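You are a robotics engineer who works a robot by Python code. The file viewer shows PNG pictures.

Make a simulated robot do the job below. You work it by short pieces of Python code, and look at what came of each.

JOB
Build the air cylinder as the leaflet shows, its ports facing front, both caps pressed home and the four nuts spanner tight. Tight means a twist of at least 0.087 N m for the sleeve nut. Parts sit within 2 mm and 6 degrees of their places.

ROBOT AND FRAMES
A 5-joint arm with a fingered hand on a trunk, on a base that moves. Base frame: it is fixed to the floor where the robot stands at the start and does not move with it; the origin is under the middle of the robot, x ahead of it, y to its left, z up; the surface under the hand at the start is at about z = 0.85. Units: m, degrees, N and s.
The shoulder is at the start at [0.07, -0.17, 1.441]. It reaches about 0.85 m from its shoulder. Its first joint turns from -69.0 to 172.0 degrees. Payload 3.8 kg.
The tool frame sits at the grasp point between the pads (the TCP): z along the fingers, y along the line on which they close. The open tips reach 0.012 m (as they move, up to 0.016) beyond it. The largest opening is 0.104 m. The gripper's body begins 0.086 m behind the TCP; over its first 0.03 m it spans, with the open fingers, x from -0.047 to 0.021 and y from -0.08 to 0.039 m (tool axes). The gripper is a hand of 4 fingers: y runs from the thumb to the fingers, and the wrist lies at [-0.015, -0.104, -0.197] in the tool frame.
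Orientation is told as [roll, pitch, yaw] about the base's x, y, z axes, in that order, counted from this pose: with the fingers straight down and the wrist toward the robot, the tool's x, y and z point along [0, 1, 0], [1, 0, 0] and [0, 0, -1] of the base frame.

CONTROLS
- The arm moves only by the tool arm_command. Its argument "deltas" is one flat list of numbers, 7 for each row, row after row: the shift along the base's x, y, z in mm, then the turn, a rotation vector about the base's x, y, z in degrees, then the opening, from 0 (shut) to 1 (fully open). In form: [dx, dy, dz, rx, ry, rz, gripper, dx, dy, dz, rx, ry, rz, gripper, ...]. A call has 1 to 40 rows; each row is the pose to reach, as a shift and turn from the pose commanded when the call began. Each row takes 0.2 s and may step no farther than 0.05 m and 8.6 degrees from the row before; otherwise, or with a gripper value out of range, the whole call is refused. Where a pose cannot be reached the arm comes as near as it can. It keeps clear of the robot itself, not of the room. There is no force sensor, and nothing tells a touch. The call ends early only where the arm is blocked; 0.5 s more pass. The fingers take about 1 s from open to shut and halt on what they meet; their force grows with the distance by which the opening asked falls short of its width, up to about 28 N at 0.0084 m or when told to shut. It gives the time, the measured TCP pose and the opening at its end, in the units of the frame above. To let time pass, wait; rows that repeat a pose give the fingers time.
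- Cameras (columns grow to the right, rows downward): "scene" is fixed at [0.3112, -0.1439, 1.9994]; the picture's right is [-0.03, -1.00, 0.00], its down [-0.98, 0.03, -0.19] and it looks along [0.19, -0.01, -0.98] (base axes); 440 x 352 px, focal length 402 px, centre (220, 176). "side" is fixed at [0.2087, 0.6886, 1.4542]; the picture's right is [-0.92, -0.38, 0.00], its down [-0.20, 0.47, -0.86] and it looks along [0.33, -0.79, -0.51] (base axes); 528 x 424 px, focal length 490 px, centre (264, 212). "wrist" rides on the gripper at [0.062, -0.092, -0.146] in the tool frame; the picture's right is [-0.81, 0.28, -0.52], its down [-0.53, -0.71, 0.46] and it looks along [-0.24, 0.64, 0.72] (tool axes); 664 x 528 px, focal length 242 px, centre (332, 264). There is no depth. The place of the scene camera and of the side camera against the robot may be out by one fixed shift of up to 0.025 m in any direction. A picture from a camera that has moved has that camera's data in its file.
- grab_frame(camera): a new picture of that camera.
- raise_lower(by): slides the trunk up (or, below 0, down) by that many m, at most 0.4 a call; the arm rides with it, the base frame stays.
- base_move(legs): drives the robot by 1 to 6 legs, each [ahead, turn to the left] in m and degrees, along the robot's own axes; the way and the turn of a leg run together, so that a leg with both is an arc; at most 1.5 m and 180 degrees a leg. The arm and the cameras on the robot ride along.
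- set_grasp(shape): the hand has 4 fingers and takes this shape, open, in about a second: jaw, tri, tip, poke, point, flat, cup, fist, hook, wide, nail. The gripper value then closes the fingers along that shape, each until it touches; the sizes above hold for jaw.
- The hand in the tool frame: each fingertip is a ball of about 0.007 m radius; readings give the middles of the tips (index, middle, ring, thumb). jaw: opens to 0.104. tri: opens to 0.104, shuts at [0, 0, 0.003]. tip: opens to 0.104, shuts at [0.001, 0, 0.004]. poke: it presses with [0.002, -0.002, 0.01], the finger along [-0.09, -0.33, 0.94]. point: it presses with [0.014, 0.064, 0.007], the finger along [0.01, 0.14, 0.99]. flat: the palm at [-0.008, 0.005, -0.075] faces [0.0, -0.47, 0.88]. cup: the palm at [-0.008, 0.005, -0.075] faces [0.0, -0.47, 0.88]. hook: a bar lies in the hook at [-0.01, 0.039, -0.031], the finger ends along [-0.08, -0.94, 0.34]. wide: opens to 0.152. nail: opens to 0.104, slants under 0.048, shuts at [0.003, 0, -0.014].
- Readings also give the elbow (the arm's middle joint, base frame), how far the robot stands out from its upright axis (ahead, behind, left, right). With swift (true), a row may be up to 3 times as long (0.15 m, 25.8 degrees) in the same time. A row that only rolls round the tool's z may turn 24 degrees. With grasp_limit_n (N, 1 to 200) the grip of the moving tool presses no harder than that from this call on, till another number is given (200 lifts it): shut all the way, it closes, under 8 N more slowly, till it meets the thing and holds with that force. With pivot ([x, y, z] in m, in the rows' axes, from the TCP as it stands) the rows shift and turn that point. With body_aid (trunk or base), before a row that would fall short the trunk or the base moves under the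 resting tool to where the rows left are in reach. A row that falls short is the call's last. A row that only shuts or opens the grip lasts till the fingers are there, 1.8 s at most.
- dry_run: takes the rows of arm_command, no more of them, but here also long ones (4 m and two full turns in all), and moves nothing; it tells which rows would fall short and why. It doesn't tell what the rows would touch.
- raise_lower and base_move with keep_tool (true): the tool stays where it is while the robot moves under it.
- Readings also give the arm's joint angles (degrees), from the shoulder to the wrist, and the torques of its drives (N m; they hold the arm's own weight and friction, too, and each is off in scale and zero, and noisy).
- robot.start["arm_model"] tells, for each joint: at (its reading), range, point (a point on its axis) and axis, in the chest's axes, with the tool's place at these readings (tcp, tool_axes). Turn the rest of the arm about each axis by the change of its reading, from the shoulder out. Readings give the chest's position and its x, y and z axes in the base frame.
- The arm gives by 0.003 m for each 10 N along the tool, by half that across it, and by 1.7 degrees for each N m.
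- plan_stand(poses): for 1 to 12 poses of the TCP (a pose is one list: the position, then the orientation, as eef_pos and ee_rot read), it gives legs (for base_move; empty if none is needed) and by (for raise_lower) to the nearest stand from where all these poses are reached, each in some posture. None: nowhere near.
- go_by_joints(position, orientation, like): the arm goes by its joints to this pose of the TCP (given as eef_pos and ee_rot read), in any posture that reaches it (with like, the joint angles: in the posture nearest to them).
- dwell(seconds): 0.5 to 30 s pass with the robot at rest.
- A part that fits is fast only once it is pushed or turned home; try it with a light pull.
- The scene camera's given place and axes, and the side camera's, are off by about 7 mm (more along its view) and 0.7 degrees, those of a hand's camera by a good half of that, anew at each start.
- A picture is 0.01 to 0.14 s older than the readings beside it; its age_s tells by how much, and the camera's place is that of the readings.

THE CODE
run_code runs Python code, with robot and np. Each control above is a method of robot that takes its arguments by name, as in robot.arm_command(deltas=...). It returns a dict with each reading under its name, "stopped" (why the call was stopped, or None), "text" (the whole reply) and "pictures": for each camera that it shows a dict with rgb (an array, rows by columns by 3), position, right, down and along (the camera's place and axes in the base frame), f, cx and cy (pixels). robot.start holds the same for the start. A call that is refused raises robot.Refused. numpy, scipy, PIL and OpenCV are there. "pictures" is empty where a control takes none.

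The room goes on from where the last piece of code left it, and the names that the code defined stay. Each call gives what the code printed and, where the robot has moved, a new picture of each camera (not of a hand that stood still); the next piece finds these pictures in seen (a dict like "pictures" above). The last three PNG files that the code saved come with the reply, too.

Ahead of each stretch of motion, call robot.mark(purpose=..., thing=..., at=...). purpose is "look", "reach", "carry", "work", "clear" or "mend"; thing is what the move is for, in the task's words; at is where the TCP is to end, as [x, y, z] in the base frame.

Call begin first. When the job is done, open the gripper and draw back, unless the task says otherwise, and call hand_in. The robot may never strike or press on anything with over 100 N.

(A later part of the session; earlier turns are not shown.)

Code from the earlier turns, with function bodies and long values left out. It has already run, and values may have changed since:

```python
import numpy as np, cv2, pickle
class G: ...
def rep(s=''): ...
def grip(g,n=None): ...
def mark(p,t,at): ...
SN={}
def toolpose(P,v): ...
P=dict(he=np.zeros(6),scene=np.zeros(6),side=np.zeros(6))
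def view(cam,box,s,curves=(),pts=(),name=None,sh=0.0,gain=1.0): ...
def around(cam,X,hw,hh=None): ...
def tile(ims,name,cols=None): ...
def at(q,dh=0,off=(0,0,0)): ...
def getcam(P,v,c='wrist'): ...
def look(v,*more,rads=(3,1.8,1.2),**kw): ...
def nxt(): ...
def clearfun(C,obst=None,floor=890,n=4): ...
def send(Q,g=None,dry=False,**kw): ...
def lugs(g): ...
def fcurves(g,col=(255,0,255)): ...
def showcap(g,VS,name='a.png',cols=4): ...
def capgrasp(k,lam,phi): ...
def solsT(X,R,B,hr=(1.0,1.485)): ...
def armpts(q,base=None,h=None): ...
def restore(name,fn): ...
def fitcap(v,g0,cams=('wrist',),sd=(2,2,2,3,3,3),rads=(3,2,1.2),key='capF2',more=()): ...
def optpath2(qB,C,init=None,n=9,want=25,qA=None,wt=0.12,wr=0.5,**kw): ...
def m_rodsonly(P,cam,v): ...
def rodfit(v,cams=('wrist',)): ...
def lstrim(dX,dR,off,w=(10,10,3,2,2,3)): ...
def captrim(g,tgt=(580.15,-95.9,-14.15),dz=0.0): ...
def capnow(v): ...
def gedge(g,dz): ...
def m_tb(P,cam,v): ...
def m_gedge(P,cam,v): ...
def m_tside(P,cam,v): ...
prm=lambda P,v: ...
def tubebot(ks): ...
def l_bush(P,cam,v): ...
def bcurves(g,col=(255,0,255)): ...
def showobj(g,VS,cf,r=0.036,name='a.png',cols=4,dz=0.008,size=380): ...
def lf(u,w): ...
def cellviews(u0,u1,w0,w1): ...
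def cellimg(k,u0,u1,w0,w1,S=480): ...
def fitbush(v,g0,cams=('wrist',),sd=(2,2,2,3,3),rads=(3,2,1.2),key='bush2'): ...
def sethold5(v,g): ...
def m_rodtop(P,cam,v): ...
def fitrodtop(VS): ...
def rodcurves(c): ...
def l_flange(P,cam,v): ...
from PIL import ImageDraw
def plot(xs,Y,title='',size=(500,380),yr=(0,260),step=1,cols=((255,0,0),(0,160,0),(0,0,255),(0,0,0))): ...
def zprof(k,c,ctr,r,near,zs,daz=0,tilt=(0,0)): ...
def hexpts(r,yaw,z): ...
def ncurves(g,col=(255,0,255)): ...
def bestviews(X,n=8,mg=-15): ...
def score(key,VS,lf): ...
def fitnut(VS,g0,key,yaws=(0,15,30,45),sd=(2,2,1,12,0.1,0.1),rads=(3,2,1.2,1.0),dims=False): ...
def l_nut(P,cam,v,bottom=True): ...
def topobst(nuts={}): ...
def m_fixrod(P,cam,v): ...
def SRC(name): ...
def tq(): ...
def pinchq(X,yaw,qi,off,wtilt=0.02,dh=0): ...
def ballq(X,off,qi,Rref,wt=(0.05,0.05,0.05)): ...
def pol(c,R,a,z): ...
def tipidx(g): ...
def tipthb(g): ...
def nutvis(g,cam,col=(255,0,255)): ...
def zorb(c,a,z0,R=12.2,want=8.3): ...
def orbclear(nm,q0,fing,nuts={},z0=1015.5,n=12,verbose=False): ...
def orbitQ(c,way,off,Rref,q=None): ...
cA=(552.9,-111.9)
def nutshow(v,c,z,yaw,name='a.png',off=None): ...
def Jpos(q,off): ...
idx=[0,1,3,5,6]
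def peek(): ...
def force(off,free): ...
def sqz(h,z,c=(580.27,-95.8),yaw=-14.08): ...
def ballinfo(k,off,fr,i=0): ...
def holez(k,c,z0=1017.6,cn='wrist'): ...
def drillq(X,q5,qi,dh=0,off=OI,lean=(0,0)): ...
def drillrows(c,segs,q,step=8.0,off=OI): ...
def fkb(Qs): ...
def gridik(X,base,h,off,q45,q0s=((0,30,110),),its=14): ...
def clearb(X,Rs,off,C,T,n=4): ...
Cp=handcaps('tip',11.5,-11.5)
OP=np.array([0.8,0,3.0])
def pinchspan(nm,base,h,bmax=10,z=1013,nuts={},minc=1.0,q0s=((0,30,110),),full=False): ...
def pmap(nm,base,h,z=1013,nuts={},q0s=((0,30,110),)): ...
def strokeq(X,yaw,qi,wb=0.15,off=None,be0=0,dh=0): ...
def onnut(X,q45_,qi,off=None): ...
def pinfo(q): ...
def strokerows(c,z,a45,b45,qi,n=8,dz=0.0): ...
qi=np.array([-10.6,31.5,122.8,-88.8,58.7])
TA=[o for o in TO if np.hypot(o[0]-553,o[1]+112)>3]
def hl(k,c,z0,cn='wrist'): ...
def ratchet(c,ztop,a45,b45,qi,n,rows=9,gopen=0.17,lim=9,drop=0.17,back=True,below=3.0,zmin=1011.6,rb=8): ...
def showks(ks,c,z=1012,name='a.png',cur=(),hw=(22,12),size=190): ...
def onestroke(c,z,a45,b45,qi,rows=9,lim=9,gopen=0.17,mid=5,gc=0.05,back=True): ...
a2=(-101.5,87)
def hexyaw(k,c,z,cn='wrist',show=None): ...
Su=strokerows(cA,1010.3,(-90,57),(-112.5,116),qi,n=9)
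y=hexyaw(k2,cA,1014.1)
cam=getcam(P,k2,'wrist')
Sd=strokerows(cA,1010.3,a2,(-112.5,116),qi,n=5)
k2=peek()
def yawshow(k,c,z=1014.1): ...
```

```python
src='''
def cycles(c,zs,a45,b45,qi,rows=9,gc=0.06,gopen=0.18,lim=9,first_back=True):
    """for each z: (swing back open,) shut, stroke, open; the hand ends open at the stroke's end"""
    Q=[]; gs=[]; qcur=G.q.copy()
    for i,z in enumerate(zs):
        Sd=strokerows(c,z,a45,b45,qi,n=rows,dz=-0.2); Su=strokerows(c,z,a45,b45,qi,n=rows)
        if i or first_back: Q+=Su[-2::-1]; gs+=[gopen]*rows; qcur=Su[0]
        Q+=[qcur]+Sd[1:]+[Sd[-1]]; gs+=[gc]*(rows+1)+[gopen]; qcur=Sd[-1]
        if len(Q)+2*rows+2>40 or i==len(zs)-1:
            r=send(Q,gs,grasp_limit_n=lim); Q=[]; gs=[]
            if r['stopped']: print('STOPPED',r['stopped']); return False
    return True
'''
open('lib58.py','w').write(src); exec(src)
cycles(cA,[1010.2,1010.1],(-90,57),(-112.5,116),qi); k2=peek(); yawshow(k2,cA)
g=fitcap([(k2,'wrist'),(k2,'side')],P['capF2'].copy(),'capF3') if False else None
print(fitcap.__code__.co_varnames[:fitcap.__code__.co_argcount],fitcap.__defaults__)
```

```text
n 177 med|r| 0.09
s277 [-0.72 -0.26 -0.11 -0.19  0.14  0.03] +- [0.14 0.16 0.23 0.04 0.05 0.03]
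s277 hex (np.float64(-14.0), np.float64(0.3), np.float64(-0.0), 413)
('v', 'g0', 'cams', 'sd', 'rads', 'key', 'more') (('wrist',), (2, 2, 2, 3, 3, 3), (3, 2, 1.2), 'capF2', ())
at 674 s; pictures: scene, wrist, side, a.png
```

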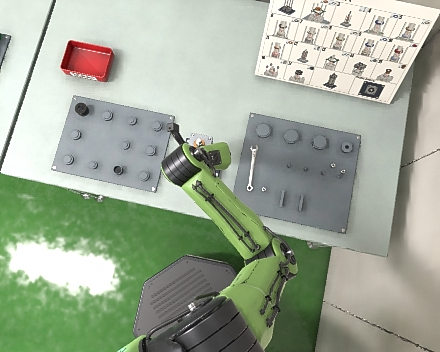

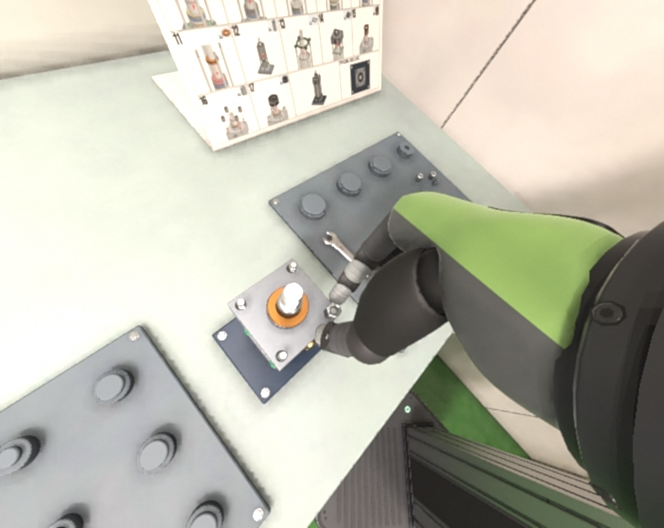

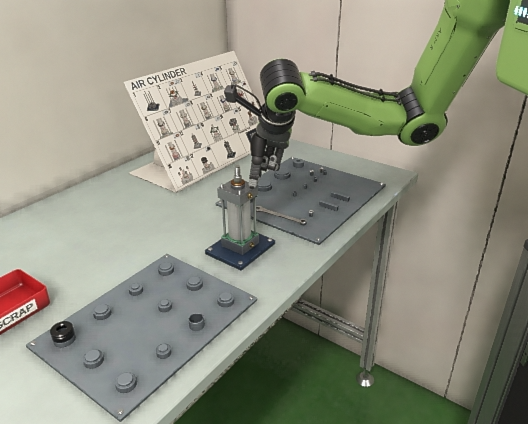

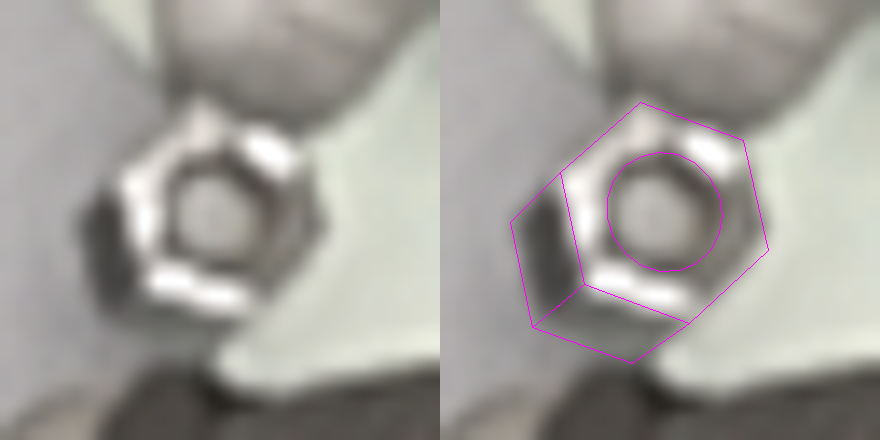

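```python
Su=strokerows(cA,1010.1,(-90,57),(-112.5,116),qi,n=9); send(Su[-2::-1],0.18); v=peek(); print(hl(v,cA,1013.8),holez(v,cA,1013.8))
for k in ('s223','s244','s262','s266',v):
    g=fitcap(k,np.array([580.7,-95.3,1002,-14.1,0,0]),cams=('wrist','side'),key='capF3'); print(k,g.round(2))
showks(['s262','s266','s269',v],cA,1008,cur=[circ0(cA,3.08,1014.1,24)*1e-3])
```

```text
n 215 med|r| 0.10
s278 [ 0.6  -0.03 -0.23 -0.09 -0.03  0.08] +- [0.19 0.11 0.15 0.03 0.06 0.03]
1013.72 (np.float64(1014.379999999996), -0.1866218142169861)
n 178 med|r| 0.37
cap [ 580.04  -94.69 1002.28  -14.91   -0.98   -0.22] +- [0.14 0.13 0.21 0.22 0.31 0.28]
s223 [ 580.04  -94.69 1002.28  -14.91   -0.98   -0.22]
n 173 med|r| 0.33
cap [ 579.66  -94.5  1002.9   -14.92   -1.3     0.28] +- [0.14 0.12 0.21 0.22 0.32 0.29]
s244 [ 579.66  -94.5  1002.9   -14.92   -1.3     0.28]
n 179 med|r| 0.35
cap [ 579.8   -94.59 1002.99  -14.63   -1.07    0.68] +- [0.15 0.13 0.21 0.21 0.3  0.28]
s262 [ 579.8   -94.59 1002.99  -14.63   -1.07    0.68]
n 179 med|r| 0.30
cap [ 580.79  -94.71 1002.48  -15.03   -1.1     0.3 ] +- [0.15 0.13 0.21 0.21 0.31 0.27]
s266 [ 580.79  -94.71 1002.48  -15.03   -1.1     0.3 ]
n 173 med|r| 0.28
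cap [ 579.96  -95.02 1002.12  -14.27   -0.28   -0.56] +- [0.14 0.11 0.2  0.19 0.3  0.28]
s278 [ 579.96  -95.02 1002.12  -14.27   -0.28   -0.56]
at 677 s; pictures: scene, wrist, side, a.png
```

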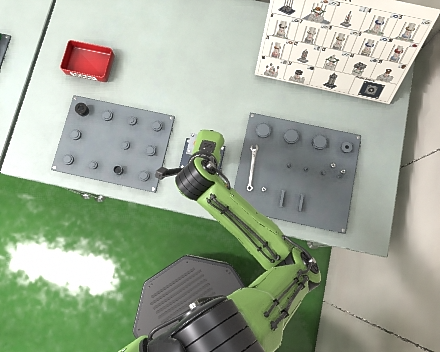

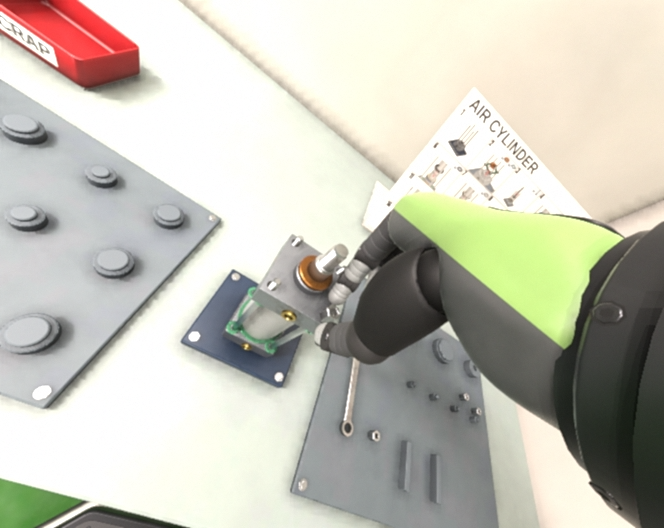

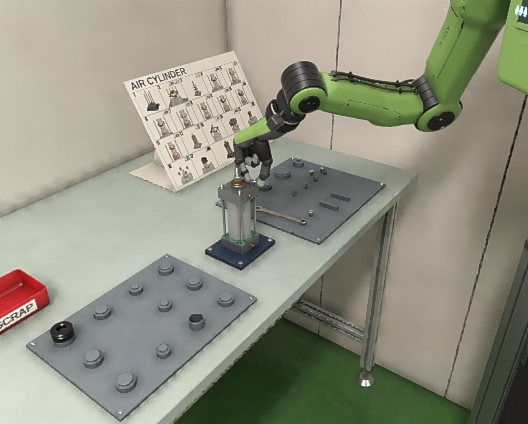

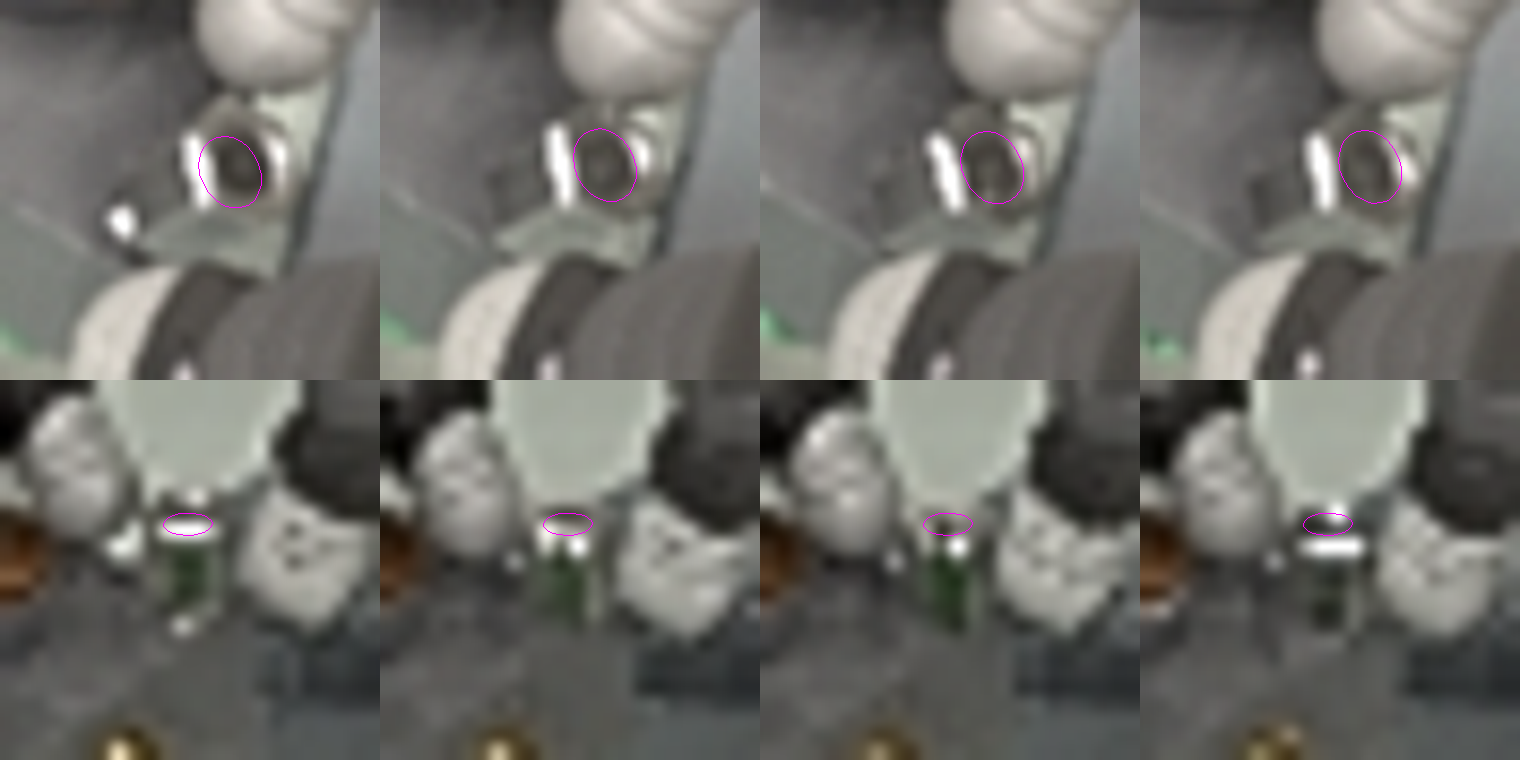

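```python
Sd=strokerows(cA,1010.0,(-90,57),a2,qi,n=5); send([G.q]+Sd[1:],[0.08]*6,grasp_limit_n=9); kb=peek(); print(G.w,np.array(G.r['fingertips'])[[0,3]]*1e3)
showks(['s259','s275',kb],cA,1011,size=230,hw=(18,12))
```

```text
n 174 med|r| 0.12
s279 [ 0.2  -0.51  0.11 -0.01 -0.03  0.1 ] +- [0.17 0.17 0.19 0.05 0.06 0.02]
0.0083 [[  1.1  12.4   3.5]
 [ -0.4 -13.2   3. ]]
at 680 s; pictures: scene, wrist, side, a.png
```

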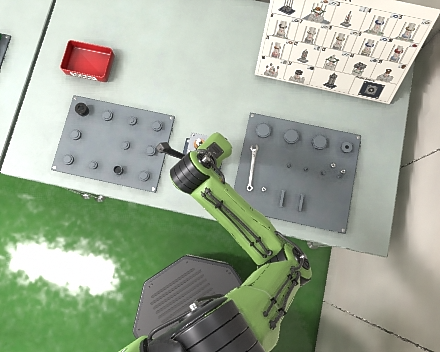

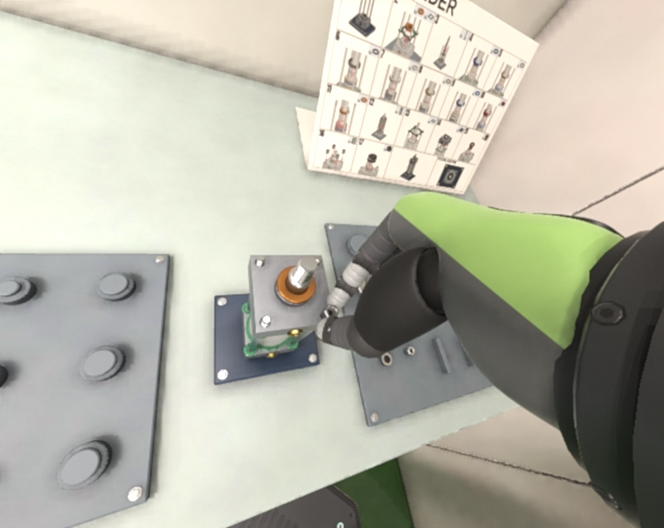

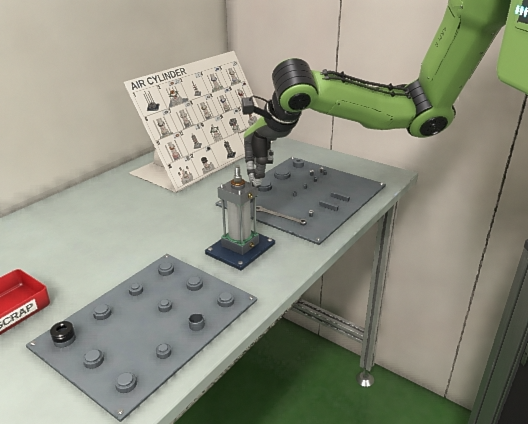

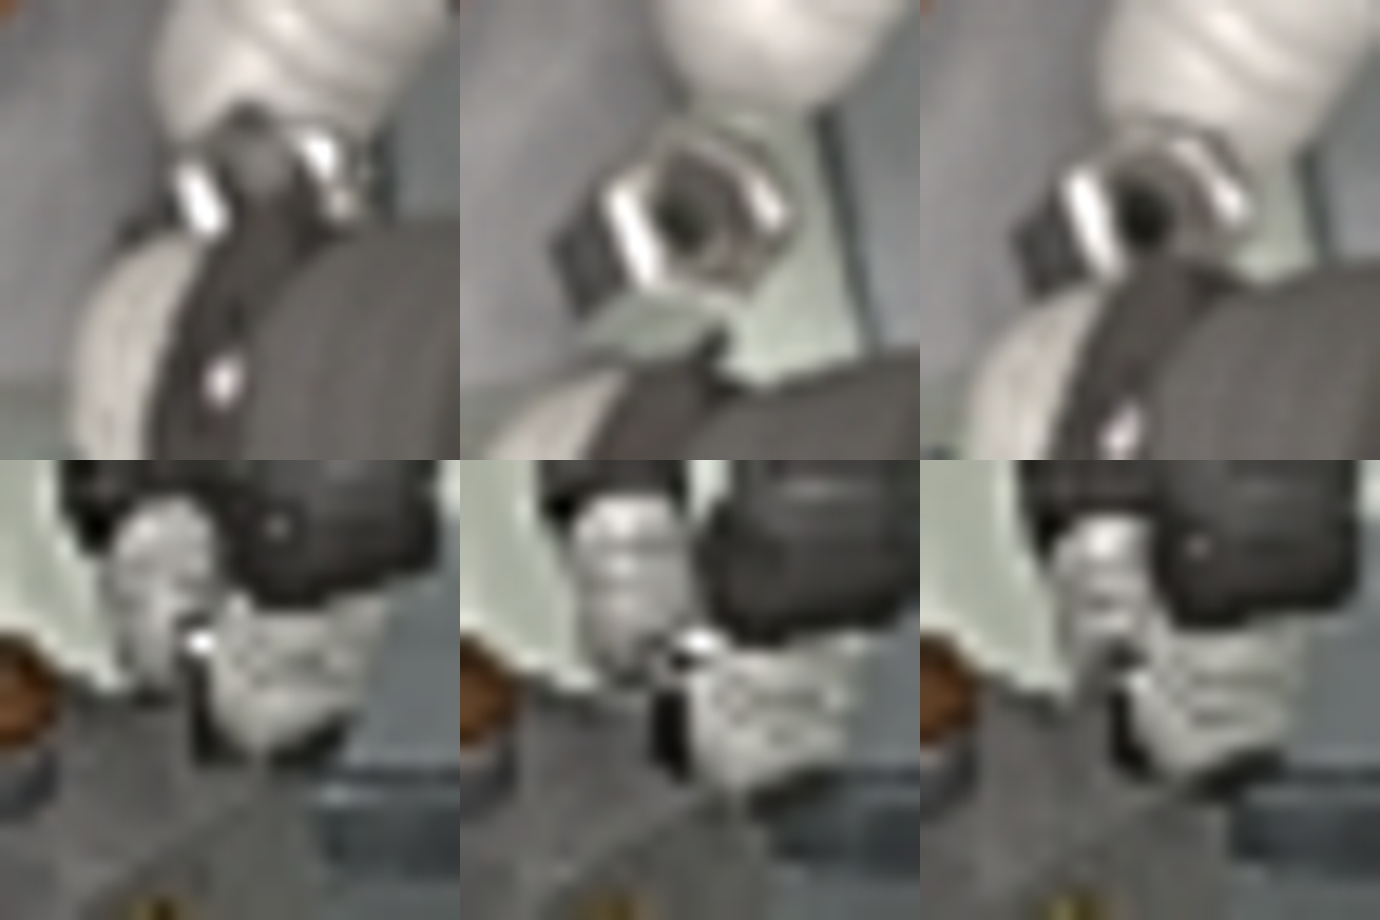

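```python
Sd=strokerows(cA,1010.0,a2,(-112.5,116),qi,n=5); send(Sd[1:]+[Sd[-1]],[0.06]*5+[0.18])
cycles(cA,[1009.9,1009.8],(-90,57),(-112.5,116),qi)
Su=strokerows(cA,1009.7,(-90,57),(-112.5,116),qi,n=9); send(Su[-2::-1],0.18); v=peek(); print(hl(v,cA,1013.3),holez(v,cA,1013.3))
g=fitcap(v,np.array([580.7,-95.3,1002,-14.1,0,0]),cams=('wrist','side'),key='capF3')
Sd=strokerows(cA,1009.7,(-90,57),a2,qi,n=5); send([G.q]+Sd[1:],[0.07]*6); kb=peek(); print(G.w,np.array(G.r['fingertips'])[[0,3]]*1e3)
showks(['s278',v,'s279',kb],cA,1009,size=190,hw=(20,12))
```

```text
STOPPED: stopped in row 16: the arm was blocked; the commanded pose is now the measured one
STOPPED stopped in row 16: the arm was blocked; the commanded pose is now the measured one
n 197 med|r| 0.12
s280 [ 0.44 -1.26 -0.55 -0.04 -0.07 -0.02] +- [0.2  0.17 0.17 0.05 0.07 0.02]
1014.49 (np.float64(1012.0599999999981), -0.17603236391152915)
n 192 med|r| 0.26
cap [ 580.34  -95.64 1001.94  -14.54    0.08   -0.81] +- [0.11 0.1  0.19 0.19 0.29 0.29]
n 179 med|r| 0.13
s281 [ 0.59 -0.51 -0.04 -0.1   0.01 -0.04] +- [0.19 0.17 0.2  0.05 0.06 0.03]
0.0085 [[  1.   11.5   4.2]
 [  0.7 -12.2   2.3]]
at 691 s; pictures: scene, wrist, side, a.png
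```

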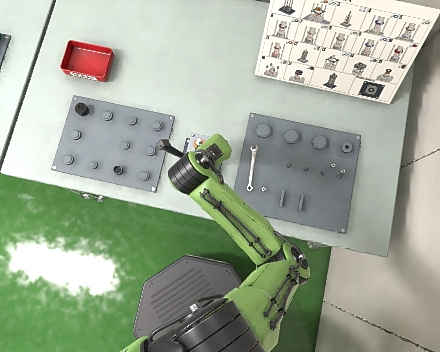

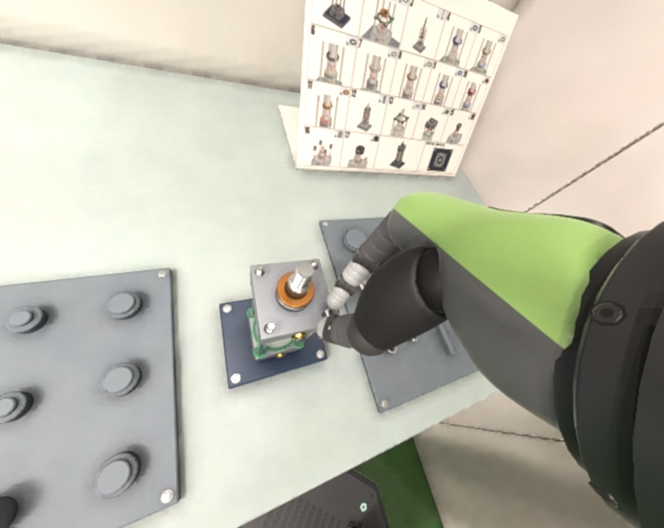

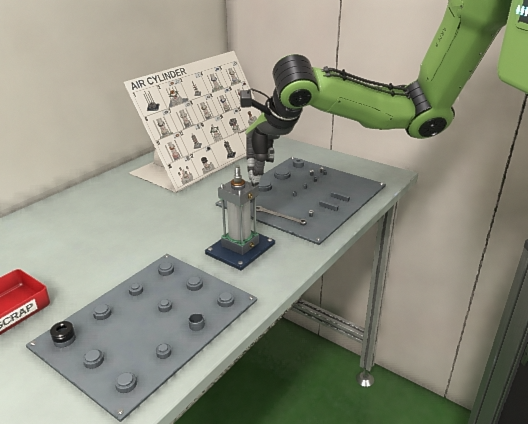

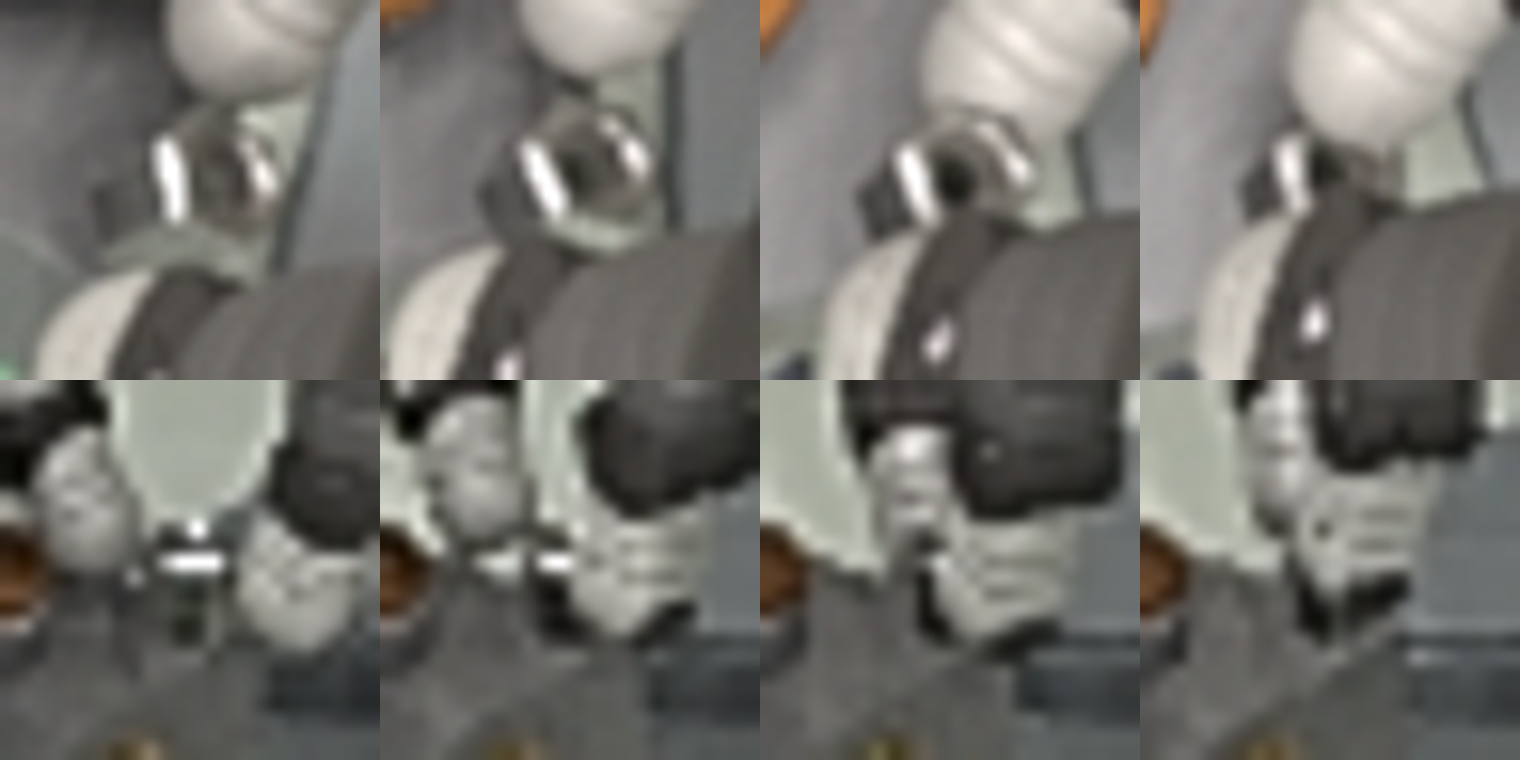

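```python
print(G.q,G.r['joint angles'],tq()); rep(); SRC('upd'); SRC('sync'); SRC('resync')
for kk in ('s279',v,kb): p,R=toolpose(P,kk); print(kk,(p*1e3+SN[kk]['tips'][[0,3]]*1e3@R.T).round(1).tolist(),np.degrees(np.arctan2(R[1,1],R[0,1])).round(1),SN[kk]['q'])
yawshow(v,cA,1013.5)
```

```text
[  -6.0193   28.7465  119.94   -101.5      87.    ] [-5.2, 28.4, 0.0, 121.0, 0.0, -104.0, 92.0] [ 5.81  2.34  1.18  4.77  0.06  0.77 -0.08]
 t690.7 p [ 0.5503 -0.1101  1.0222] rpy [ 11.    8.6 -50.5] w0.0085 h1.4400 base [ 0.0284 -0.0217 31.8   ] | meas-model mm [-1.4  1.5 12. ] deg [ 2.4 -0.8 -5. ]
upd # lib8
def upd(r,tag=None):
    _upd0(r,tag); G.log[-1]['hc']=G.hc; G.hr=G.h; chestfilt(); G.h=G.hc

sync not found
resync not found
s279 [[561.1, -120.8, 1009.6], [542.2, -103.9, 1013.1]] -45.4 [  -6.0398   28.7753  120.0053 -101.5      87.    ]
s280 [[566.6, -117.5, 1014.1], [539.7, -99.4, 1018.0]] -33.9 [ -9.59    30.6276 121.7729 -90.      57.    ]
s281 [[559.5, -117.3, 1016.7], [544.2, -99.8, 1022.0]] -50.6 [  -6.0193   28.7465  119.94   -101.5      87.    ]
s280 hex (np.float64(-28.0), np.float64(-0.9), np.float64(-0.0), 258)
at 691 s; pictures: a.png
```

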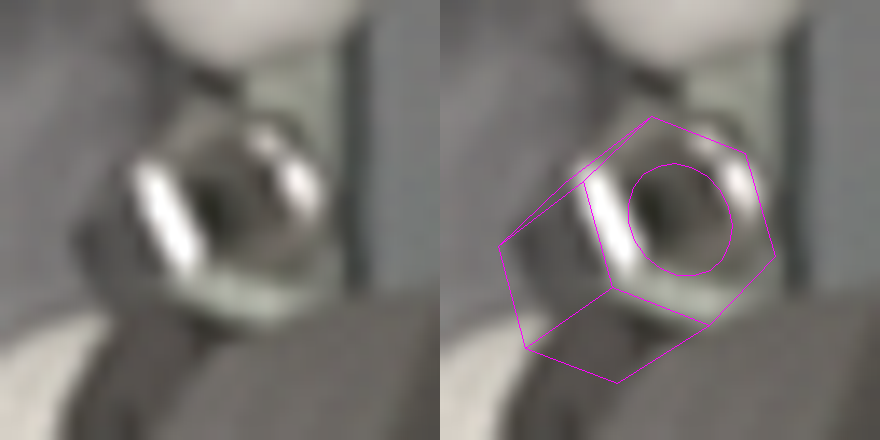

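```python
print(G.r['text'][:900]); print(G.log[-1].keys())
for l in G.log[-8:]: print({k:(np.round(x,4).tolist() if isinstance(x,np.ndarray) and x.size<8 else x if isinstance(x,(str,float,int)) else '') for k,x in l.items()})
qm=np.array(G.r['joint angles'])[idx]; print(qm)
Jm=Jpos(qm,OP*1e-3); d=(tq()-np.array([7.3,5.6,1.1,6.3,0.05,0.25,0]))[idx]; w=1/np.array([0.5,0.4,0.25,0.08,0.05]); F=np.linalg.lstsq(Jm*w[:,None],d*w,rcond=None)[0]; print(F,(Jm@F-d)*w)
cf=clearfun(Cp,TA,floor=0); c_=cf(qm); print(c_.reshape(-1,4).min(1).round(1))
```

```text
time: 690.7
eef_pos: [0.5503, -0.1101, 1.0222]
ee_rot: [11.0, 8.6, -50.5]
width: 0.0085
shape: tip
fingertips: [[0.001, 0.0115, 0.0042], [-0.0095, -0.0036, -0.0463], [-0.0248, -0.0072, -0.0551], [0.0007, -0.0122, 0.0023]]
joint angles: [-5.2, 28.4, 0.0, 121.0, 0.0, -104.0, 92.0]
joint torques: [5.81, 2.34, 1.18, 4.77, 0.06, 0.77, -0.08]
elbow: [0.2665, -0.2711, 1.1468]
out of reach, approached as far as the arm can: row 4 (row 4: the arm can't take that pose from this posture; short by 0.002 m and 3.0 degrees)
joints allow a turn about the tool's z of: [0.0, 0.0]
trunk travel left (down, up): [-0.896, 0.044]
robot x, y, heading: [0.0284, -0.0217, 31.8]
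stands out: [0.433, 0.272, 0.309, 0.402]
chest position: [0.031, -0.0296, 1.4431]
chest axes: [[0.8525, 0.5227, 0.0022], [-0.5227, 0.8525, 0.0008], [-0.0015, -0.0018, 1.0]]
dict_keys(['t', 'p', 'R', 'cp', 'cR', 'base', 'qr', 'q', 'w', 'tips', 'tq', 'tag', 'shape', 'hc'])
{'t': 663.8, 'p': [0.5513, -0.1122, 1.0135], 'R': '', 'cp': [0.0327, -0.0265, 1.4446], 'cR': '', 'base': [0.0285, -0.0216, 31.9], 'qr': [-1.7, 25.8, 117.1, -112.5, 115.7], 'q': [-1.9138, 25.77, 117.4052, -112.5, 116.0], 'w': 0.0212, 'tips': '', 'tq': [9.15, 5.98, 6.59, 0.02, -0.02], 'tag': '', 'shape': 'tip', 'hc': np.float64(1.44)}
{'t': 673.9, 'p': [0.5531, -0.1124, 1.0137], 'R': '', 'cp': [0.0329, -0.0268, 1.4445], 'cR': '', 'base': [0.0285, -0.0216, 31.9], 'qr': [-1.6, 25.6, 116.9, -112.6, 115.8], 'q': [-1.8864, 25.7395, 117.3097, -112.5, 116.0], 'w': 0.0164, 'tips': '', 'tq': [9.1, 6.05, 5.89, 0.15, -0.06], 'tag': '', 'shape': 'tip', 'hc': np.float64(1.44)}
{'t': 676.7, 'p': [0.5527, -0.1128, 1.0149], 'R': '', 'cp': [0.0322, -0.0265, 1.4446], 'cR': '', 'base': [0.0285, -0.0216, 31.9], 'qr': [-9.4, 30.7, 121.7, -90.1, 56.7], 'q': [-9.6165, 30.6696, 121.8542, -90.0, 57.0], 'w': 0.0166, 'tips': '', 'tq': [5.1, 5.28, 5.37, 0.26, -0.03], 'tag': '', 'shape': 'tip', 'hc': np.float64(1.44)}
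{'t': 679.3, 'p': [0.5526, -0.1121, 1.0148], 'R': '', 'cp': [0.0297, -0.0288, 1.4443], 'cR': '', 'base': [0.0283, -0.0217, 31.8], 'qr': [-5.8, 28.8, 119.8, -101.5, 86.4], 'q': [-6.0398, 28.7753, 120.0053, -101.5, 87.0], 'w': 0.0083, 'tips': '', 'tq': [4.78, 3.63, 4.38, 0.3, -0.12], 'tag': '', 'shape': 'tip', 'hc': np.float64(1.44)}
{'t': 684.4, 'p': [0.5525, -0.1112, 1.0137], 'R': '', 'cp': [0.0317, -0.0271, 1.445], 'cR': '', 'base': [0.0285, -0.0216, 31.9], 'qr': [-1.7, 25.7, 117.0, -112.4, 115.7], 'q': [-1.8925, 25.747, 117.3328, -112.5, 116.0], 'w': 0.0159, 'tips': '', 'tq': [7.88, 6.48, 6.61, -0.01, 0.01], 'tag': '', 'shape': 'tip', 'hc': np.float64(1.44)}
{'t': 688.2, 'p': [0.5539, -0.1108, 1.0217], 'R': '', 'cp': [0.0332, -0.0279, 1.4442], 'cR': '', 'base': [0.0285, -0.0216, 31.8], 'qr': [-6.2, 29.4, 121.4, -100.6, 82.3], 'q': [-1.8644, 25.7161, 117.2368, -112.5, 116.0], 'w': 0.0053, 'tips': '', 'tq': [6.15, 5.03, 5.67, 0.4, -0.05], 'tag': '', 'shape': 'tip', 'hc': np.float64(1.44)}
{'t': 689.0, 'p': [0.5537, -0.1073, 1.0206], 'R': '', 'cp': [0.0327, -0.027, 1.4432], 'cR': '', 'base': [0.0285, -0.0216, 31.9], 'qr': [-6.9, 29.5, 121.6, -97.9, 75.8], 'q': [-9.59, 30.6276, 121.7729, -90.0, 57.0], 'w': 0.0165, 'tips': '', 'tq': [7.97, 6.71, 6.95, 0.21, -0.02], 'tag': '', 'shape': 'tip', 'hc': np.float64(1.44)}
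{'t': 690.7, 'p': [0.5503, -0.1101, 1.0222], 'R': '', 'cp': [0.031, -0.0296, 1.4431], 'cR': '', 'base': [0.0284, -0.0217, 31.8], 'qr': [-5.2, 28.4, 121.0, -104.0, 92.0], 'q': [-6.0193, 28.7465, 119.94, -101.5, 87.0], 'w': 0.0085, 'tips': '', 'tq': [5.81, 2.34, 4.77, 0.77, -0.08], 'tag': '', 'shape': 'tip', 'hc': np.float64(1.44)}
[  -5.2   28.4  121.  -104.    92. ]
[ 0.8205  5.9508 -9.359 ] [ 0.0017 -0.2474  0.0188 -0.2097  0.7687]
[  6.1  13.9  24.4  30.5  29.7  31.2  41.4  40.4  40.7   9.7  23.1  36.4  50.   57.   68.8  87.2 104.3 142.6]
at 691 s; pictures: none, as the robot has not moved
```

```python
print(robot.dry_run(deltas=[0,0,0,0,0,0,0.2])['text'][:400])
mark('mend','nut (front right)',G.p); grip(0.22); print(G.r['text'][:700])
L=[l for l in G.log[-60:-6]]; D=np.array([l['qr']-l['q'] for l in L if abs(l['q'][4]-87)<35 and l['tq'][2]>6.0]); print(len(D),D.mean(0).round(2),D.std(0).round(2))
```

```text
every row is in reach
fingertips at the last pose, as now bent (base frame): [[0.561, -0.114, 1.014], [0.541, -0.12, 1.064], [0.526, -0.129, 1.069], [0.545, -0.097, 1.018]]
time: 691.8
eef_pos: [0.5521, -0.1063, 1.0189]
ee_rot: [10.9, 8.8, -50.3]
width: 0.0213
shape: tip
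fingertips: [[0.0001, 0.0188, 0.0035], [-0.0093, -0.0034, -0.0474], [-0.0248, -0.0072, -0.0551], [0.0, -0.0189, 0.0029]]
joint angles: [-5.2, 28.1, 0.0, 120.5, 0.0, -103.4, 91.8]
joint torques: [8.05, 6.47, 1.32, 6.74, 0.03, 0.16, -0.01]
elbow: [0.2645, -0.2705, 1.1408]
joints allow a turn about the tool's z of: [0.0, 0.0]
trunk travel left (down, up): [-0.896, 0.044]
robot x, y, heading: [0.0285, -0.0216, 31.9]
stands out: [0.436, 0.272, 0.309, 0.4]
chest position: [0.0316, -0.0269, 1.4439]
chest axes: [[0.8521, 0.5233, 0.0001], [-0.5233, 0.8521, 0.0003], [0.0, -0.0003, 1.0]]
44 [ 0.13 -0.   -0.26 -0.05 -0.3 ] [0.12 0.08 0.09 0.18 0.14]
at 692 s; pictures: scene, wrist, side
```

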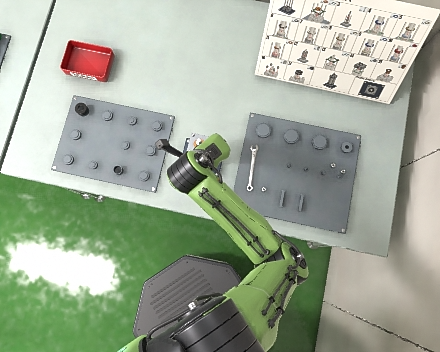

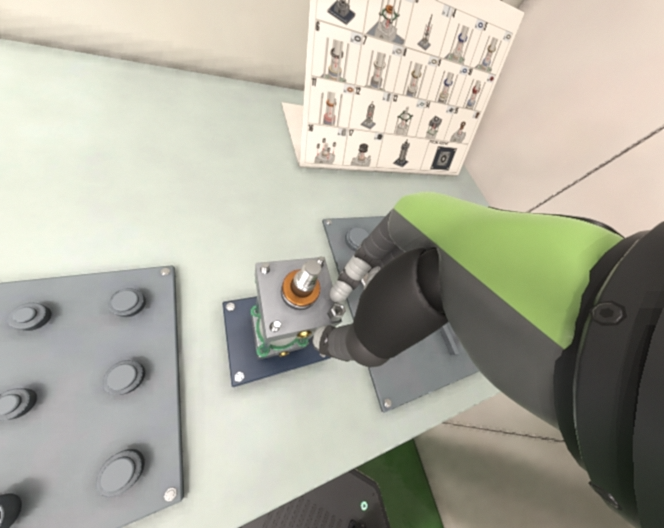

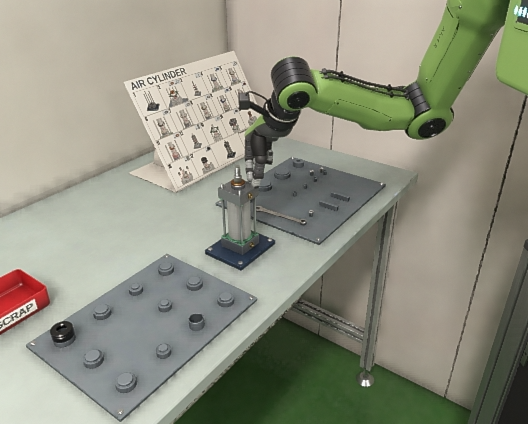

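```python
src='''
QOFF=np.array([0.13,0,-0.26,-0.05,-0.3])
def resync(): G.q=np.array(G.r['joint angles'],float)[[0,1,3,5,6]]-QOFF
if '_send0' not in globals(): _send0=send
def send(Q,g=None,dry=False,**kw):
    r=_send0(Q,g,dry=dry,**kw)
    if not dry and (r['stopped'] or 'out of reach' in r['text']):
        resync(); raise RuntimeError('HALT: '+str(r['stopped'])+' | '+' '.join(l for l in r['text'].split(chr(10)) if 'reach' in l))
    return r
'''
open('lib59.py','w').write(src); exec(src)
resync(); v=look(nxt()); rep(); print(at(G.q,0,OP*1e-3)*1e3,pinfo(G.q)); yawshow(v,cA,1013.5)
g=fitcap(v,np.array([580.5,-95.5,1002,-14.1,0,0]),cams=('wrist','side'),key='capF3')
```

```text
n 171 med|r| 0.11
s282 [ 0.38 -0.58 -0.76 -0.05 -0.08  0.01] +- [0.2  0.17 0.21 0.05 0.06 0.03]
corr mm [ 0.72 -1.07  2.6 ] deg [-0.16  0.12  0.14]
 t691.8 p [ 0.5521 -0.1063  1.0189] rpy [ 10.9   8.8 -50.3] w0.0213 h1.4400 base [ 0.0285 -0.0216 31.9   ] | meas-model mm [ 0.5 -0.3  3. ] deg [-0.1  0.2  0.1]
[ 553.1371 -105.8883 1015.7756] [-50.2722  -8.6748  10.9596]
s282 hex (np.float64(24.0), np.float64(-0.3), np.float64(-0.0), 300)
n 184 med|r| 0.26
cap [ 580.17  -95.81 1001.67  -15.58   -0.02   -0.13] +- [0.09 0.09 0.19 0.19 0.3  0.32]
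at 692 s; pictures: a.png
```

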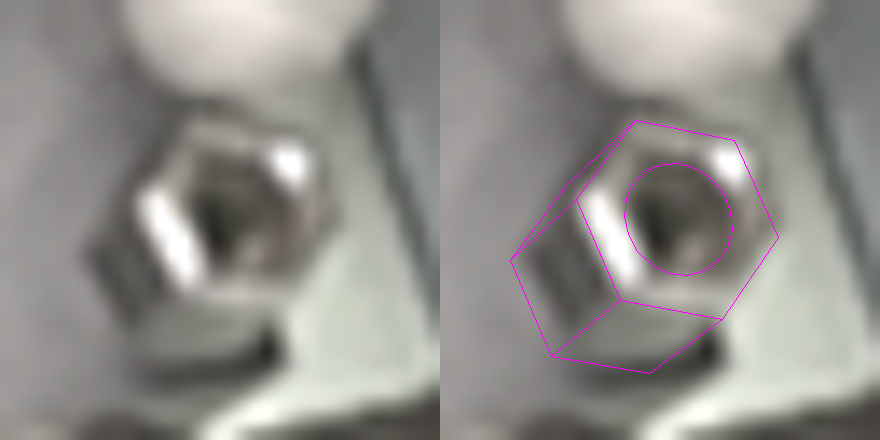

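```python
ims=[]
for k in ['s%d'%i for i in range(196,212)]:
    cam=getcam(P,k,'side'); X=SN[k]['p']; ims.append(view(cam,around(cam,np.array([580,-96,1000])*1e-3,32),5.5,sh=0.5))
    ImageDraw.Draw(ims[-1]).text((4,4),k,fill=(255,0,0))
tile(ims,'a.png',cols=4)
ims=[]
for k in ['s%d'%i for i in range(190,206)]:
    cam=getcam(P,k,'wrist'); ims.append(view(cam,(150,130,500,480),1.0)); ImageDraw.Draw(ims[-1]).text((4,4),k,fill=(255,0,0))
tile(ims,'b.png',cols=4)
```

```text
at 692 s; pictures: a.png, b.png
```

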